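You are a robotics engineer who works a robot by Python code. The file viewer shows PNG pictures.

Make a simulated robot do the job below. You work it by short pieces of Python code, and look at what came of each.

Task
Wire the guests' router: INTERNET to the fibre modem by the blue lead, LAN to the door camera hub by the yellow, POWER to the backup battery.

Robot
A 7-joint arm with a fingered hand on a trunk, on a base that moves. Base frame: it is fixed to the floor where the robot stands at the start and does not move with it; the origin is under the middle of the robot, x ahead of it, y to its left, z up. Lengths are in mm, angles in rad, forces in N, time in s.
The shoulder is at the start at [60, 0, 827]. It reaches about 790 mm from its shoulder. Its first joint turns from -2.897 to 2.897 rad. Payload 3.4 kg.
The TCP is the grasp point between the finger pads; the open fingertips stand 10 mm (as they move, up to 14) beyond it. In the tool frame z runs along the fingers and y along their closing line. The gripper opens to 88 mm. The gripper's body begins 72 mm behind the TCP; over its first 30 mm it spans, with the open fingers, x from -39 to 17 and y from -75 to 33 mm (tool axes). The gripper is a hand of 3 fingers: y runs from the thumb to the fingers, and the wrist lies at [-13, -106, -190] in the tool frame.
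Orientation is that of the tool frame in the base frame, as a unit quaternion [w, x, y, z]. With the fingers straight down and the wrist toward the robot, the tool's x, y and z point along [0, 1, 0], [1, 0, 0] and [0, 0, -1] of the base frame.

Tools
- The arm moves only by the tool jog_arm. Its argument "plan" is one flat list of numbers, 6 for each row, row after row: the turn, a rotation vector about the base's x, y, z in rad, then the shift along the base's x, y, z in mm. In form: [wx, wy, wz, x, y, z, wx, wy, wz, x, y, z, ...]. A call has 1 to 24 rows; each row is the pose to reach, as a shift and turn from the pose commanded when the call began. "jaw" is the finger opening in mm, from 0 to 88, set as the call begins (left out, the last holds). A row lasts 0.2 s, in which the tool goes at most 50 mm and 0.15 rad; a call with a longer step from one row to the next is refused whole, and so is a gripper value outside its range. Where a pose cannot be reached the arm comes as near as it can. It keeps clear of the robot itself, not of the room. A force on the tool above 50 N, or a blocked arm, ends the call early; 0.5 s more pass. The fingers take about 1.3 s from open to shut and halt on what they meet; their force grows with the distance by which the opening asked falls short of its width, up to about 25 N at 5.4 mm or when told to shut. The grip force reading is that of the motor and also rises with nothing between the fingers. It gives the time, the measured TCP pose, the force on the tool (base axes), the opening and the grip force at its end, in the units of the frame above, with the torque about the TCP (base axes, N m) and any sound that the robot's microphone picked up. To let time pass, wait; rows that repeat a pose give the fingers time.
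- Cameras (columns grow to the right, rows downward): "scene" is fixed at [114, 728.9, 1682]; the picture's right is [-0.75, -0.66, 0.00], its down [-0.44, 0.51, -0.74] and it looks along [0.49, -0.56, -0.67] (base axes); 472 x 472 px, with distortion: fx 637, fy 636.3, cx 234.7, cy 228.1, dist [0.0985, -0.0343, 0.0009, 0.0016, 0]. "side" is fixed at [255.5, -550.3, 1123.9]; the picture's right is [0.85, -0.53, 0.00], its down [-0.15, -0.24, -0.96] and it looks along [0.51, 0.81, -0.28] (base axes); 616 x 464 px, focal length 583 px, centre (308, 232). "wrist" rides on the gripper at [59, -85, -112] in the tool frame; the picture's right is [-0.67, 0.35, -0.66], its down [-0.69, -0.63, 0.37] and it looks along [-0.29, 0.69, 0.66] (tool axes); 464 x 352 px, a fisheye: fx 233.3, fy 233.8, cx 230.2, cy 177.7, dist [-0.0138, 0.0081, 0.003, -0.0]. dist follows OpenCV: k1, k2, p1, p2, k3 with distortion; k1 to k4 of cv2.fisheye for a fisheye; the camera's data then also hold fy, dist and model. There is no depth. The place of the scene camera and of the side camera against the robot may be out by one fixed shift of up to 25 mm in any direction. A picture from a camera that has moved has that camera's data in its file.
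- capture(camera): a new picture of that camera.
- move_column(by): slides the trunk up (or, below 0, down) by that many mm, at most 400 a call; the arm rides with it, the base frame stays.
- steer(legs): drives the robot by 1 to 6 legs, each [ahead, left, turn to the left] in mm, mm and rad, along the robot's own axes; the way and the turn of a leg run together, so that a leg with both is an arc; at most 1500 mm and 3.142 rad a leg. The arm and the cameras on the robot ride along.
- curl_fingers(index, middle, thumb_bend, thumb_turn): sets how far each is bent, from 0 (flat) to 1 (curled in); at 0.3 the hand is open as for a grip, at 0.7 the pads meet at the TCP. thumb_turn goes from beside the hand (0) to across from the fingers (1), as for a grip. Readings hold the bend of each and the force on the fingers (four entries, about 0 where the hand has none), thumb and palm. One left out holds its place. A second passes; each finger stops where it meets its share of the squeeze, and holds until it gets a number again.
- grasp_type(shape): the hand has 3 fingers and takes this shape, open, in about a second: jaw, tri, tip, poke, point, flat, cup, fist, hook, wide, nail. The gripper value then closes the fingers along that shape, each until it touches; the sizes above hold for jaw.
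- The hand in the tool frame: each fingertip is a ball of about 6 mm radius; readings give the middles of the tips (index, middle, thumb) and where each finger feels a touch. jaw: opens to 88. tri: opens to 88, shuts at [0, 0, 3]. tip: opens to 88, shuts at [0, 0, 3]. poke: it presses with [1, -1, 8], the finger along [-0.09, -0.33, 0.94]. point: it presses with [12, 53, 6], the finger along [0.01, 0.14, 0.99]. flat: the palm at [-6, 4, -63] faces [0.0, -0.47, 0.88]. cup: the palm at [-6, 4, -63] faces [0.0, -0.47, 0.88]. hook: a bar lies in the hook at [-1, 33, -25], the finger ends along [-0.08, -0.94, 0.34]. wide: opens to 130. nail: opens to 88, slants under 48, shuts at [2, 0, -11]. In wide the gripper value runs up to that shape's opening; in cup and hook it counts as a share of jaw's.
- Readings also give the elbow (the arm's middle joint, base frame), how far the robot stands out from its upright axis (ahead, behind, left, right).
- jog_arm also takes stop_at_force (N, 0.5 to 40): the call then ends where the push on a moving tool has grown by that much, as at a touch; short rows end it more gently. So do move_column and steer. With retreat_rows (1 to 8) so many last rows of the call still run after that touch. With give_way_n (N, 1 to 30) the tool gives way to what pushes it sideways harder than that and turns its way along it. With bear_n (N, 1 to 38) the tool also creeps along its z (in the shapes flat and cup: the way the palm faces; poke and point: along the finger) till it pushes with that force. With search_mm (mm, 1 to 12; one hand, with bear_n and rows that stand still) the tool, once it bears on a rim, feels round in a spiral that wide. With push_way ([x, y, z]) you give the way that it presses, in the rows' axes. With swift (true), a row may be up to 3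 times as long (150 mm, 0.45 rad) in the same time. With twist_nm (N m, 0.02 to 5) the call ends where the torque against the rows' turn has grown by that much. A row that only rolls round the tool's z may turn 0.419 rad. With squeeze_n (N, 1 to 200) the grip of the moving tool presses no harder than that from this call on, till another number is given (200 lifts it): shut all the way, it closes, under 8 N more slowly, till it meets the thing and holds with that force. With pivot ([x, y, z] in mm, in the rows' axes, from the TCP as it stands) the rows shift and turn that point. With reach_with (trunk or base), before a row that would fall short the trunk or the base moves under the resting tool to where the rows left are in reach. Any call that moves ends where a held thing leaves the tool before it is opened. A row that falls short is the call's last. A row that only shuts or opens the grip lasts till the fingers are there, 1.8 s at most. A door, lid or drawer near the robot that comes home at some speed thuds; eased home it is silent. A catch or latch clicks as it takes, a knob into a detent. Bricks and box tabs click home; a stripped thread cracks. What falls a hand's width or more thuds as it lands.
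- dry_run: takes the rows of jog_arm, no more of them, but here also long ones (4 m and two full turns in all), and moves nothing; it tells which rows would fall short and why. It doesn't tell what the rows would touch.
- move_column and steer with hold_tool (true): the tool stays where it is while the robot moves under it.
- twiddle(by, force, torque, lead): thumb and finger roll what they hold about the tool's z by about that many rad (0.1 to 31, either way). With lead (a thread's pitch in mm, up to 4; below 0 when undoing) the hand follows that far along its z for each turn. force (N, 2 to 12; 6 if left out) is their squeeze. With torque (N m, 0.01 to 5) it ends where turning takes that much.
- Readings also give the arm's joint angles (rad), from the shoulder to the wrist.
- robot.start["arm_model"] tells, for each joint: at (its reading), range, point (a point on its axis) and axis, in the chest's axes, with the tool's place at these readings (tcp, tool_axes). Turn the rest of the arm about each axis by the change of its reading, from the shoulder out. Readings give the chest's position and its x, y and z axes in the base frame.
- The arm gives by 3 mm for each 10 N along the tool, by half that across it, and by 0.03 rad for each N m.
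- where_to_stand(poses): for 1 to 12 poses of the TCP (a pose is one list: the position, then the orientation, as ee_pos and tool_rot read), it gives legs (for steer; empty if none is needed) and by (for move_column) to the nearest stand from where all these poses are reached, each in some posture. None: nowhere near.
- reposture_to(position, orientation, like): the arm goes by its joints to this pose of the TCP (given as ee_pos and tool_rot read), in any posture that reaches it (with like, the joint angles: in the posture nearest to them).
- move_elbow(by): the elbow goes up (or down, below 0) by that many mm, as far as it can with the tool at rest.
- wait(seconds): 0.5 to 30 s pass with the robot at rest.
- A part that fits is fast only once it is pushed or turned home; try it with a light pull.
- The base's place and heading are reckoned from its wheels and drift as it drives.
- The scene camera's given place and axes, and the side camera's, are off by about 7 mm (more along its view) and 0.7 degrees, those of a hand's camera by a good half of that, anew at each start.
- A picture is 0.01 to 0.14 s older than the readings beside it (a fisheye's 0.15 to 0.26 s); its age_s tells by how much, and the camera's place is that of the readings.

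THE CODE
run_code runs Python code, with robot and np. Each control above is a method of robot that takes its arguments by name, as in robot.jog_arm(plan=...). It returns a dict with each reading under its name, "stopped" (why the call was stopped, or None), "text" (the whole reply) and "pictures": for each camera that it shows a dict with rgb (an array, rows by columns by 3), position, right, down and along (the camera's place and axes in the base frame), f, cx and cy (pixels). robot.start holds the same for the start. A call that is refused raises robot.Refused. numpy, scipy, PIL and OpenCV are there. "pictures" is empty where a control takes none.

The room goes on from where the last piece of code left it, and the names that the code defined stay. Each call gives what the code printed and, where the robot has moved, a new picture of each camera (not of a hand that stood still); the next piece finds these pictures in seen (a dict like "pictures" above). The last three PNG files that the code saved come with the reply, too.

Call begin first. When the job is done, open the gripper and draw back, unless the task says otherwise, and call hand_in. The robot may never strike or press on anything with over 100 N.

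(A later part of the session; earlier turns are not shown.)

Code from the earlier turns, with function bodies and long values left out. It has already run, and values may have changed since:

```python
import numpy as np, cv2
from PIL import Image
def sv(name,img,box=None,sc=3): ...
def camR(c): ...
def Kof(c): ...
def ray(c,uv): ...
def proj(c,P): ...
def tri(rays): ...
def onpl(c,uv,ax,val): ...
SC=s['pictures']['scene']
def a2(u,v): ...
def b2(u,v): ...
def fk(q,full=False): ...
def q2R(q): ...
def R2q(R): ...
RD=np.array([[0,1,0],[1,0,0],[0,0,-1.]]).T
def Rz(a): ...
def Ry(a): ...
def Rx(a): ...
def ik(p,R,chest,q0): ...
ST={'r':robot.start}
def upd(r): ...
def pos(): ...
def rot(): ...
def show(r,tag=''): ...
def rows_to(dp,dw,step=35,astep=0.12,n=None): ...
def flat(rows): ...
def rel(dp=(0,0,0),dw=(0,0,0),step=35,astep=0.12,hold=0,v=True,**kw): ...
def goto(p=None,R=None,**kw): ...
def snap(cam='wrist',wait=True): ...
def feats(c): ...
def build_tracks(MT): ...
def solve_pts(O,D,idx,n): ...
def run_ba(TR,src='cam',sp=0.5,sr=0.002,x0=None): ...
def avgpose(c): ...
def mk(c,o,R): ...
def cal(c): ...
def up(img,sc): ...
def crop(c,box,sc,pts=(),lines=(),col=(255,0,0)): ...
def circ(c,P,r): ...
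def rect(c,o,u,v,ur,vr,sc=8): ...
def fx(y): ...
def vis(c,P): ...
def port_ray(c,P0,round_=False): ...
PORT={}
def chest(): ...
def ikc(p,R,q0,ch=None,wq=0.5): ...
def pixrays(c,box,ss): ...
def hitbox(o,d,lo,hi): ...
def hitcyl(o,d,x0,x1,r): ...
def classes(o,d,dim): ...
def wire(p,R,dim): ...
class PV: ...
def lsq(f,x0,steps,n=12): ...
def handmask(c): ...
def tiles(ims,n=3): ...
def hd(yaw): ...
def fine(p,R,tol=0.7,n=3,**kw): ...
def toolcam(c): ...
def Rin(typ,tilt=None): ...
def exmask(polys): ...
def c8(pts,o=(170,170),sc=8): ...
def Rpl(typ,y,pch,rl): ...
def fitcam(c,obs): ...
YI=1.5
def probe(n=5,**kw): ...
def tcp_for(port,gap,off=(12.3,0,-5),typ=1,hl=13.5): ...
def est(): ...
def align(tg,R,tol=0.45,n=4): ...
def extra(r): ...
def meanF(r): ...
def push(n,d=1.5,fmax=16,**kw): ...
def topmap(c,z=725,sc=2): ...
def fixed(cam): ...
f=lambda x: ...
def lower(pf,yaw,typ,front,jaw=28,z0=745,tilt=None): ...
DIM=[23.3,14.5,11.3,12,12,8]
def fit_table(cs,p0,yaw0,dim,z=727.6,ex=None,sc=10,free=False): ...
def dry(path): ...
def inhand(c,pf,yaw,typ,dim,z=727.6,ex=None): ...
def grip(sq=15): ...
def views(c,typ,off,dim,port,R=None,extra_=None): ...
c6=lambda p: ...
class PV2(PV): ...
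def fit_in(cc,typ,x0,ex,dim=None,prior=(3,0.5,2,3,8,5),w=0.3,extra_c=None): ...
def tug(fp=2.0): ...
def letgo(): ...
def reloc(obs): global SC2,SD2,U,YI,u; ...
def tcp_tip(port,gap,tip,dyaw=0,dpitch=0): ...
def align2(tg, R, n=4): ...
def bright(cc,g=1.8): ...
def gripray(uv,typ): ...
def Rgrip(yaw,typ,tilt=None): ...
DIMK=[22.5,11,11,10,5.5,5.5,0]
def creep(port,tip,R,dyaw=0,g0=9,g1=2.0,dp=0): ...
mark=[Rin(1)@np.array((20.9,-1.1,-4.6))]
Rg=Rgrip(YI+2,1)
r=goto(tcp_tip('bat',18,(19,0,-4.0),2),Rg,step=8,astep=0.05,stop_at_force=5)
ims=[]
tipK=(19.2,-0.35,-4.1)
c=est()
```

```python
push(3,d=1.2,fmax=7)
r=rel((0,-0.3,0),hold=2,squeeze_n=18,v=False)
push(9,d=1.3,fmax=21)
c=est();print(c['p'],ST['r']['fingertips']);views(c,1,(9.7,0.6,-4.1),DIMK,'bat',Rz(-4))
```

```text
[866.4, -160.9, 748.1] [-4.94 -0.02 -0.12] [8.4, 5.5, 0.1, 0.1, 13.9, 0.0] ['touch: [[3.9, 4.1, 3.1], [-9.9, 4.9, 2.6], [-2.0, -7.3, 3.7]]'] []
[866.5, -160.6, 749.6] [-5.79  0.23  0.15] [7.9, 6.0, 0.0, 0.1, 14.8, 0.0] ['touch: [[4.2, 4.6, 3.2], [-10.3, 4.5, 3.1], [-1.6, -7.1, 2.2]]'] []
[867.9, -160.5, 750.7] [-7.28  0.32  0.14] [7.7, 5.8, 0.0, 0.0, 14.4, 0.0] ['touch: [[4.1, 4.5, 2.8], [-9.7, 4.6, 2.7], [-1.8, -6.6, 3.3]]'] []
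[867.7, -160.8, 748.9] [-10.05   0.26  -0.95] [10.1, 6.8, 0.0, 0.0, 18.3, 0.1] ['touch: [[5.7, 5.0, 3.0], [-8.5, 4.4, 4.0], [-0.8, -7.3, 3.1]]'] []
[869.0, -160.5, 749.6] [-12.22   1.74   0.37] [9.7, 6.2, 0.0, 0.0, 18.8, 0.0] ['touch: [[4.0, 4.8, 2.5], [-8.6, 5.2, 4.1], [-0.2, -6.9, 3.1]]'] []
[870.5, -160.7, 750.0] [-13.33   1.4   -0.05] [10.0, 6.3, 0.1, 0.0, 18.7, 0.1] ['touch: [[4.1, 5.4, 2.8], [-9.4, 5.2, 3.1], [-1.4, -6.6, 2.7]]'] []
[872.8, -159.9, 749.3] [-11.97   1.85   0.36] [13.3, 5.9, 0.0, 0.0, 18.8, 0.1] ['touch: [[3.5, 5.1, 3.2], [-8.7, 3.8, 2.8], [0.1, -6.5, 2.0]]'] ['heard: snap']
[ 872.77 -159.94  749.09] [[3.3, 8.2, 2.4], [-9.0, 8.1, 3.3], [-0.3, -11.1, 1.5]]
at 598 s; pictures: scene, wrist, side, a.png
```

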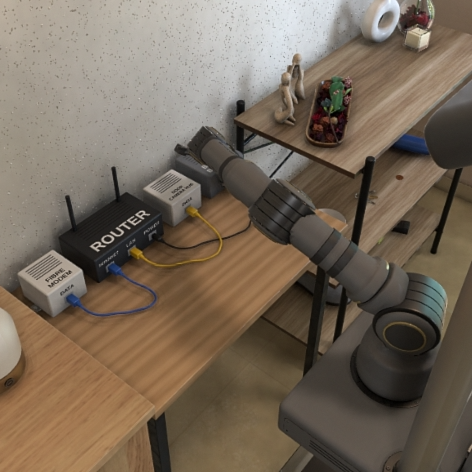

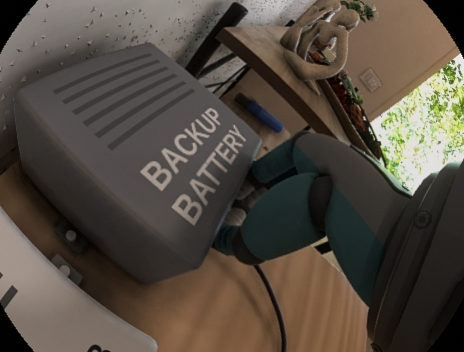

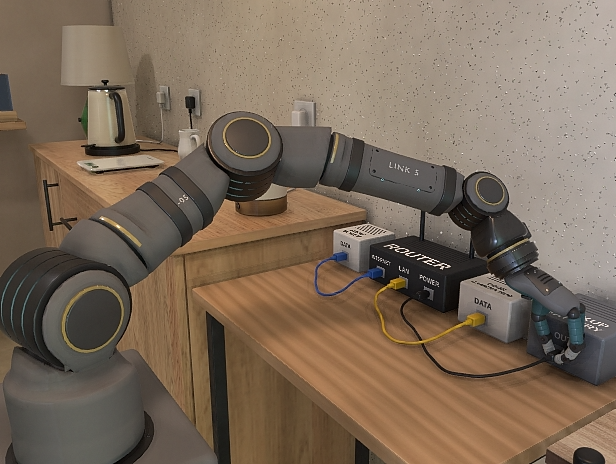

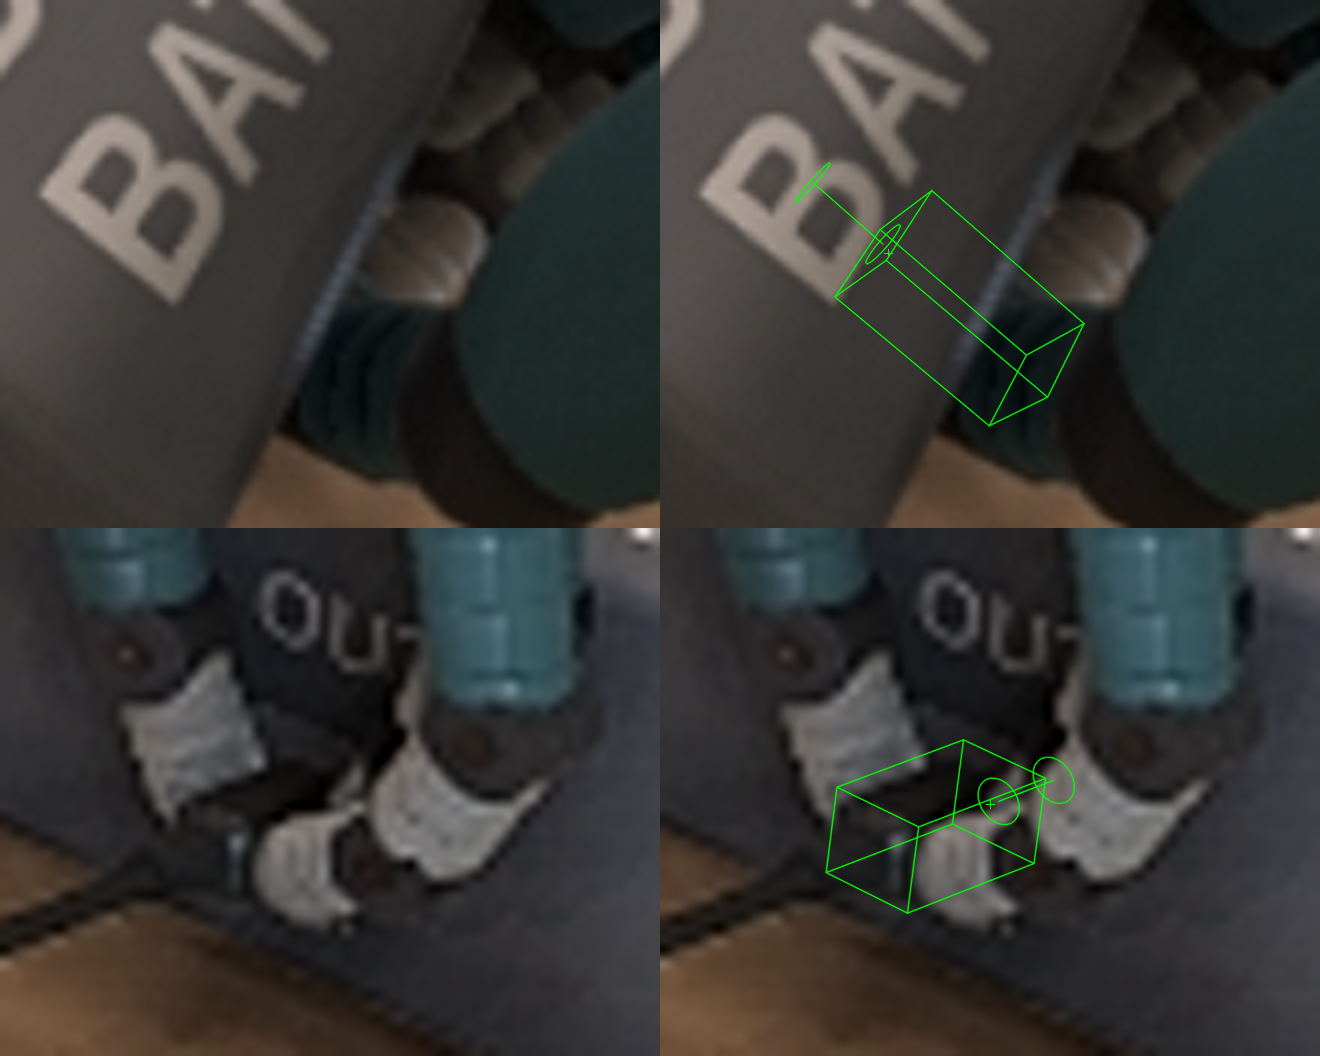

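```python
tug(1.5);letgo()
ims=[]
for k,p,y in [('bat',(805,-195,800),70),('hub',(800,-65,800),75),('pow',(800,45,800),75),('lan',(800,105,800),75),('inet',(795,165,800),75),('modem',(785,240,805),75)]:
    r=goto(p,Rgrip(y,1),step=25,v=False);c=est();uu=proj(c,PORT[k]).astype(int);b=(uu[0]-40,uu[1]-35,uu[0]+35,uu[1]+45)
    ims.append(crop(bright(c,1.4),b,7))
    D=DIMK if k in('pow','bat') else DIM
Image.fromarray(tiles(ims,3)).save('a.png');show(ST['r'])
```

```text
tug [872.6, -159.6, 749.2] [-6.11  1.02  0.31] []
tug [872.3, -159.6, 749.2] [-4.13  1.37  0.26] []
tug [872.2, -158.9, 749.4] [-2.05  2.03  0.07] []
tug [871.9, -158.8, 749.3] [0.71 1.16 0.4 ] []
tug [871.4, -159.6, 749.7] [3.16 2.15 0.75] []
[0.0, 0.0, 0.0, 0.1, 0.1, 0.0] [0.58 0.52 0.25]
 t 608.4 p [853.3, -159.6, 793.7] F [-0.6, -0.5, -0.5] M [0.0, 0.0, -0.02] w 28.1 gf 0.0 q [-0.39  0.88 -0.92  1.27  0.01  0.92  1.36]  
    joints allow a turn about the tool's z of: [0.524, -2.793]
 t 620.3 p [786.4, 240.0, 803.6] F [0.0, 0.1, 0.8] M [0.01, -0.03, -0.04] w 28.1 gf 0.1 q [-0.75  0.33 -0.24  1.78 -0.7   0.56  1.38]  
    mean force: [-0.19, -0.15, 0.03]
at 620 s; pictures: scene, wrist, side, a.png
```

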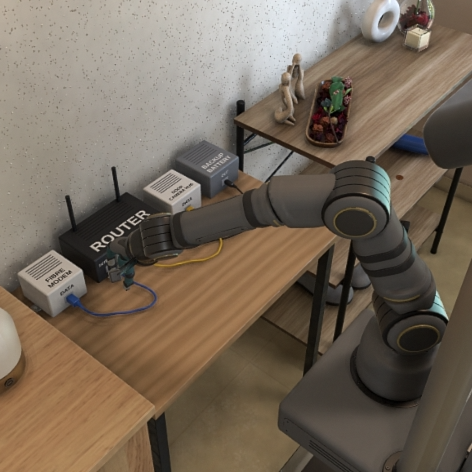

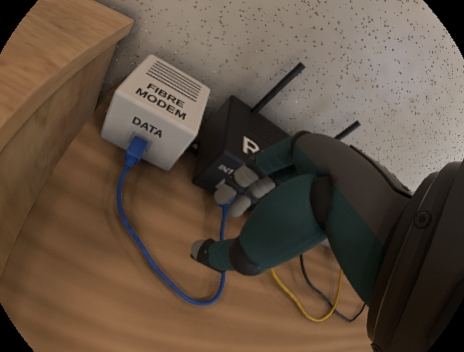

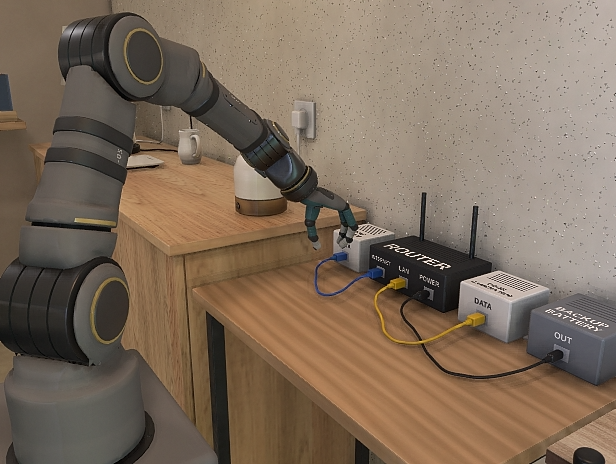

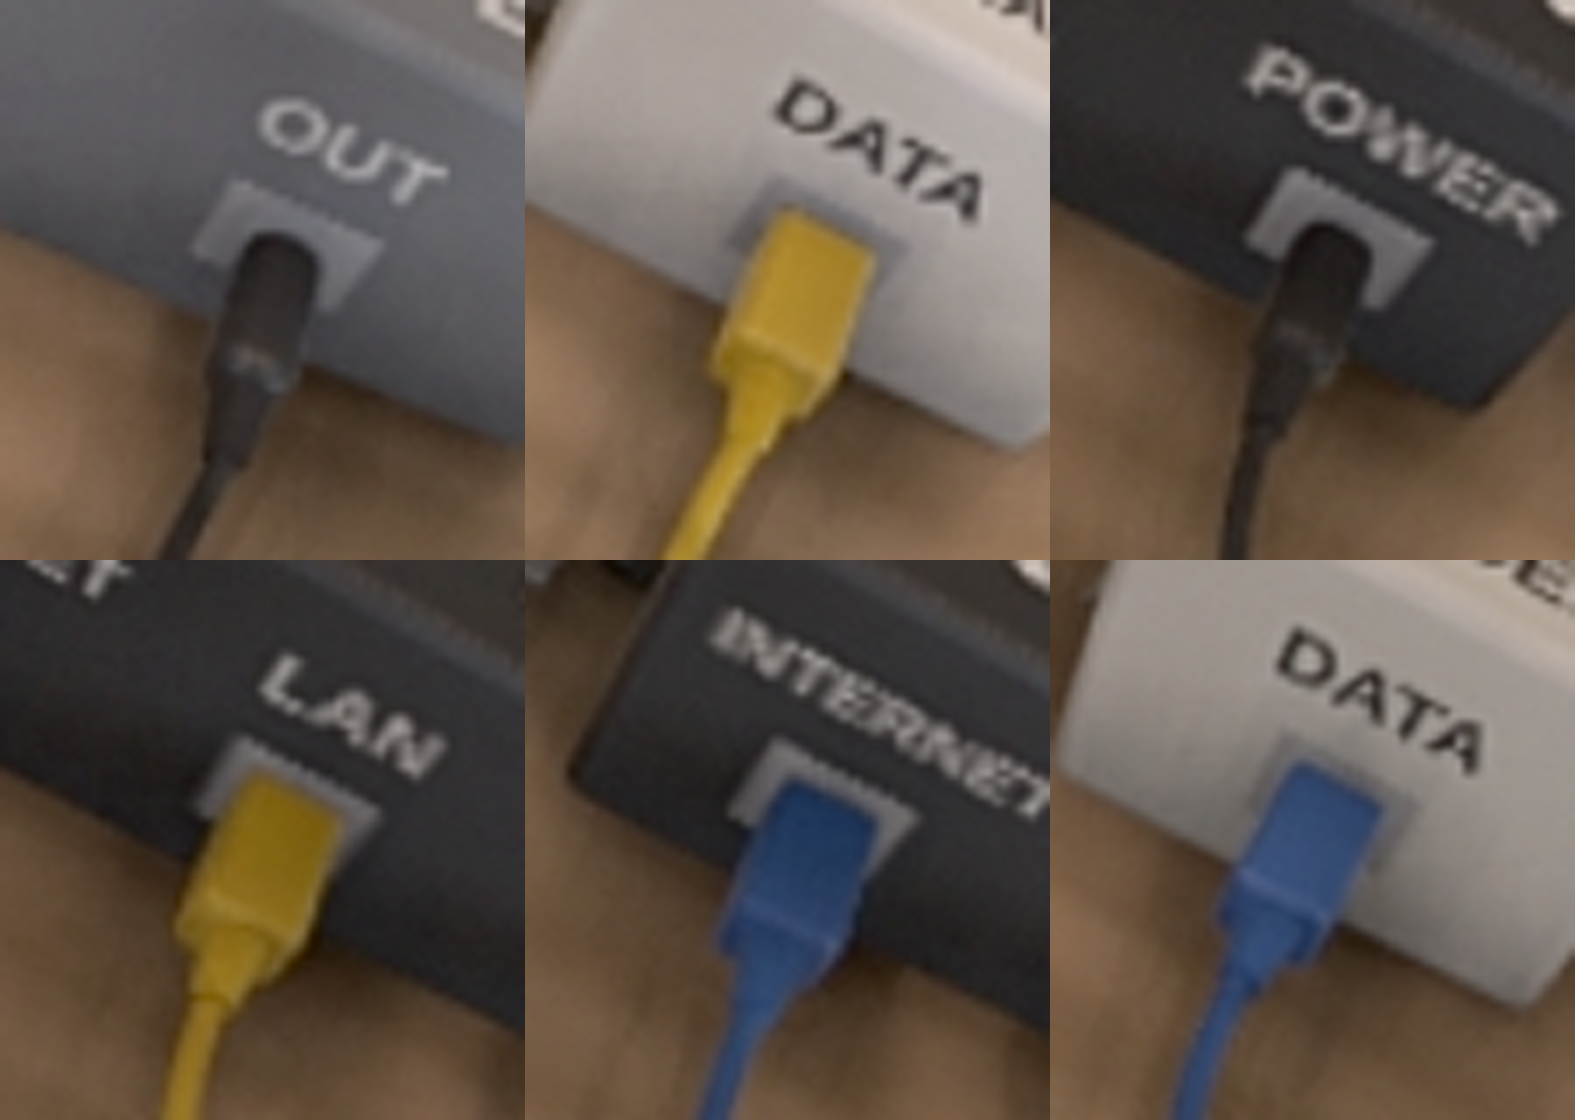

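```python
r=goto((720,120,950),RD,jaw=88,step=25)
r=upd(robot.steer(legs=[[-220,0,0]]));show(r)
upd(robot.wait(seconds=3))
a=fixed('scene')['rgb'];b=fixed('side')['rgb']
Image.fromarray(np.hstack([up(SC['rgb'],2),up(a,2)])).save('a.png')
sv('b.png',b,(190,180,616,440),3)
```

```text
t 623.2 p [721.4, 119.1, 951.5] F [0.5, -0.3, 0.9] M [0.02, -0.02, 0.02] w 82.3 gf 0.0 q [-0.56 -0.17 -0.27  1.83 -0.28  0.87  0.42]  
    joints allow a turn about the tool's z of: [1.745, -2.094]
 t 625.1 p [504.5, 115.1, 952.9] F [-0.3, -0.5, -0.3] M [-0.01, -0.02, -0.01] w 82.3 gf 0.1 q [-0.56 -0.17 -0.27  1.83 -0.28  0.87  0.42]
at 628 s; pictures: scene, wrist, side, a.png, b.png
```

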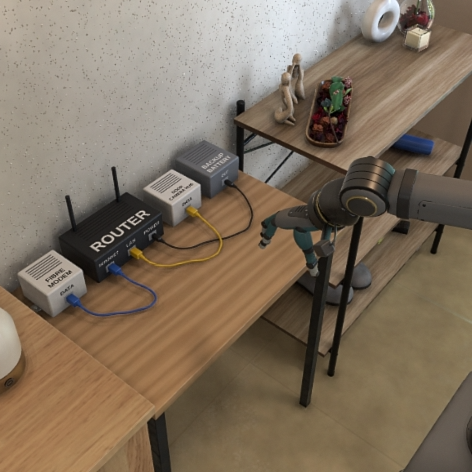

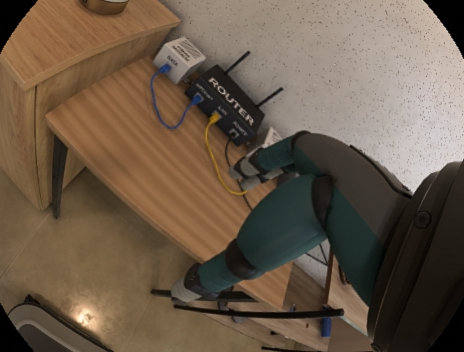

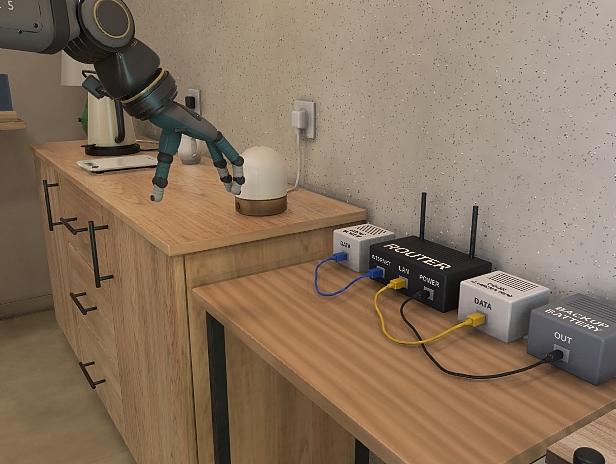

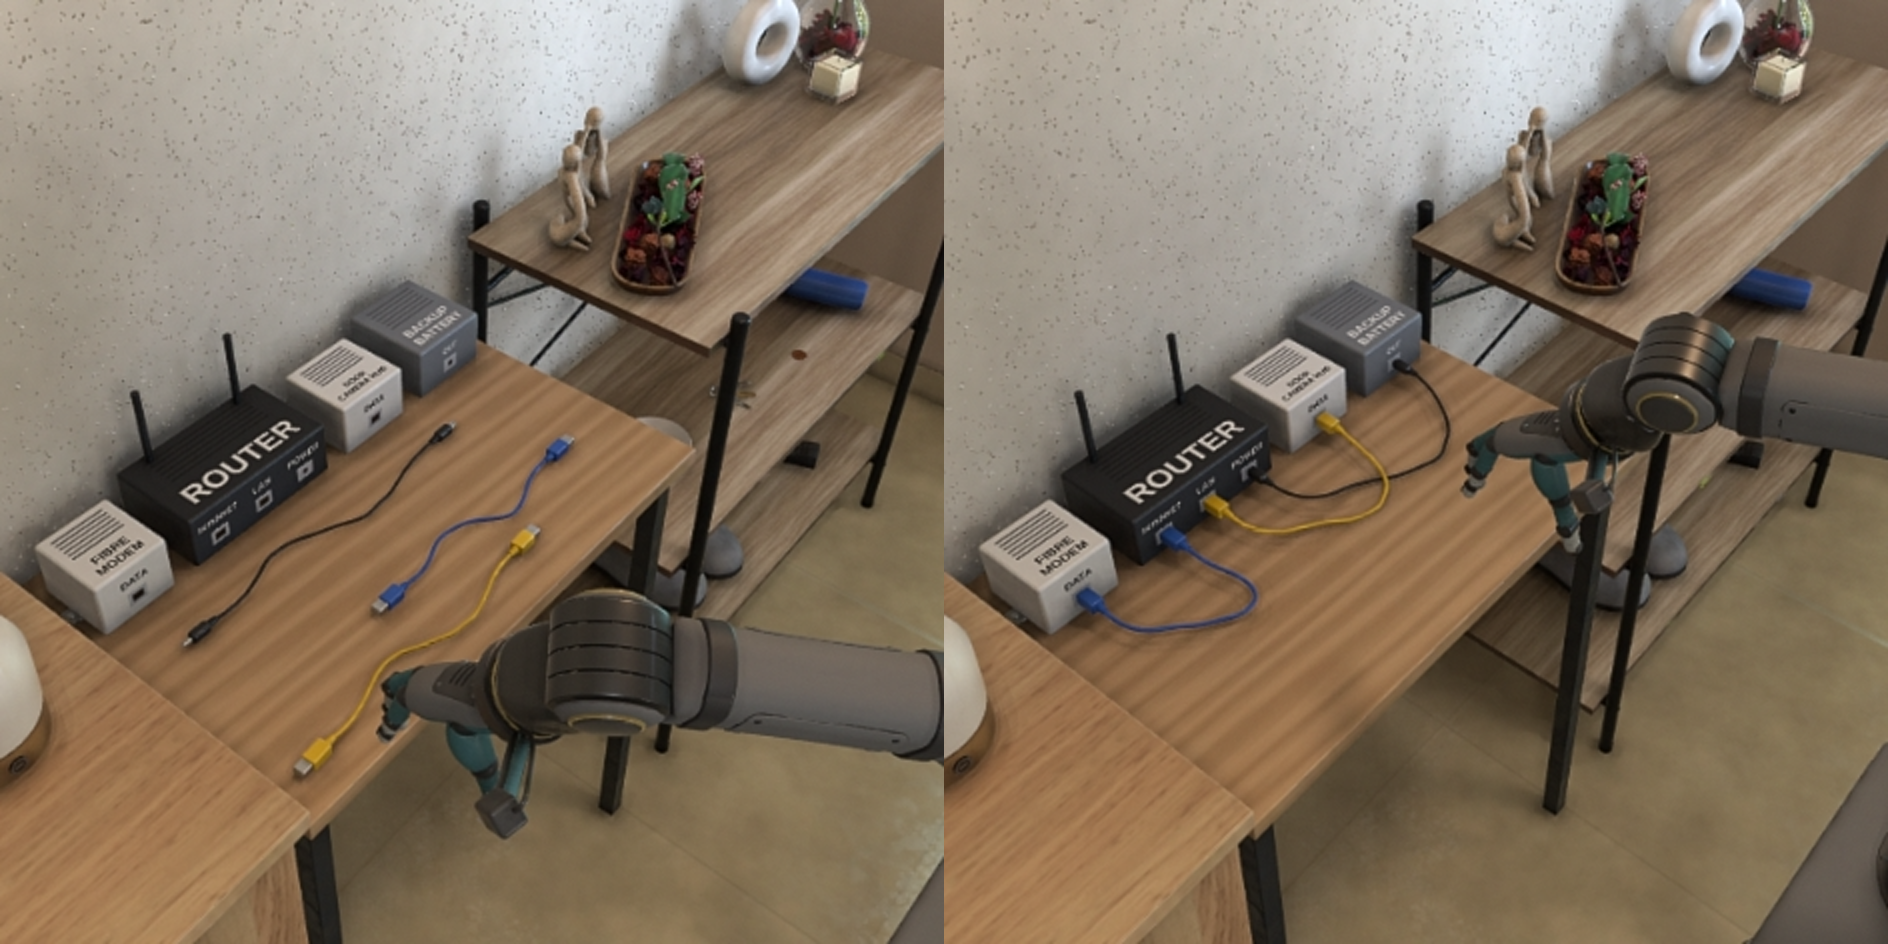

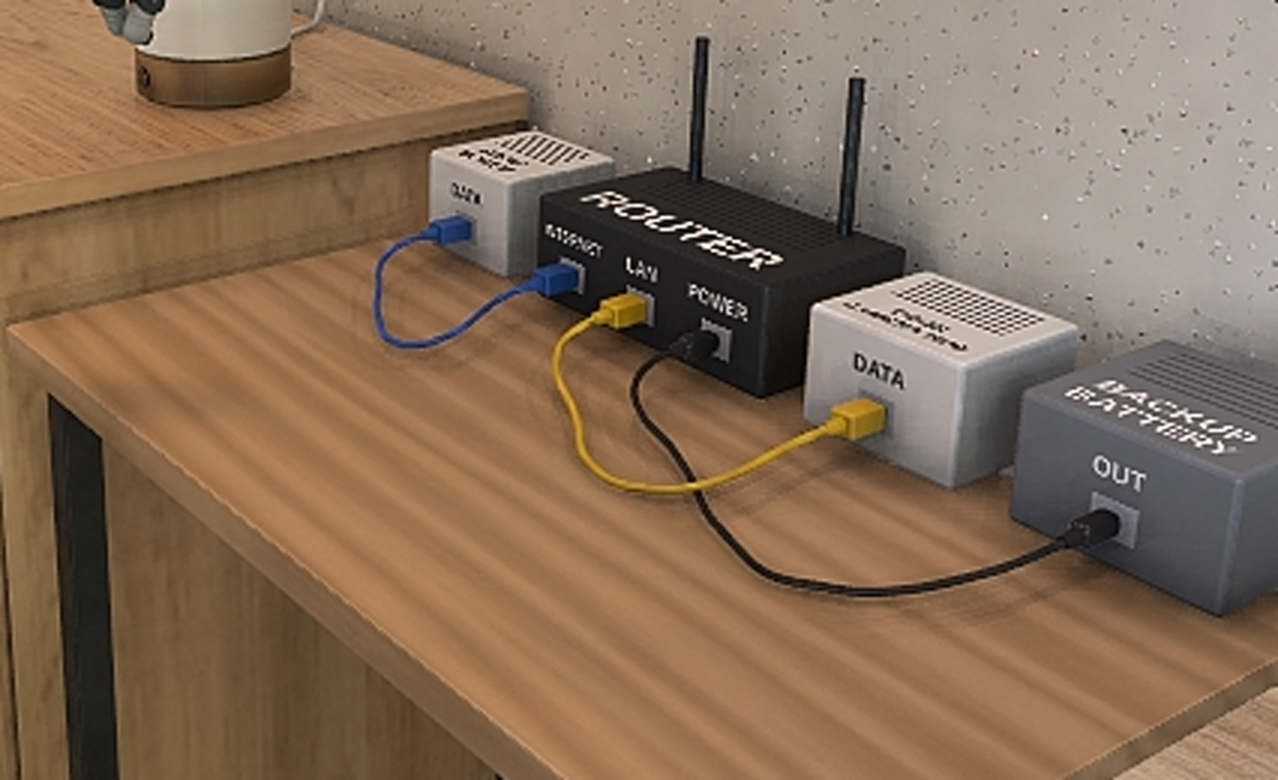

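Request:
hand_in()

```text
Handed in.
```

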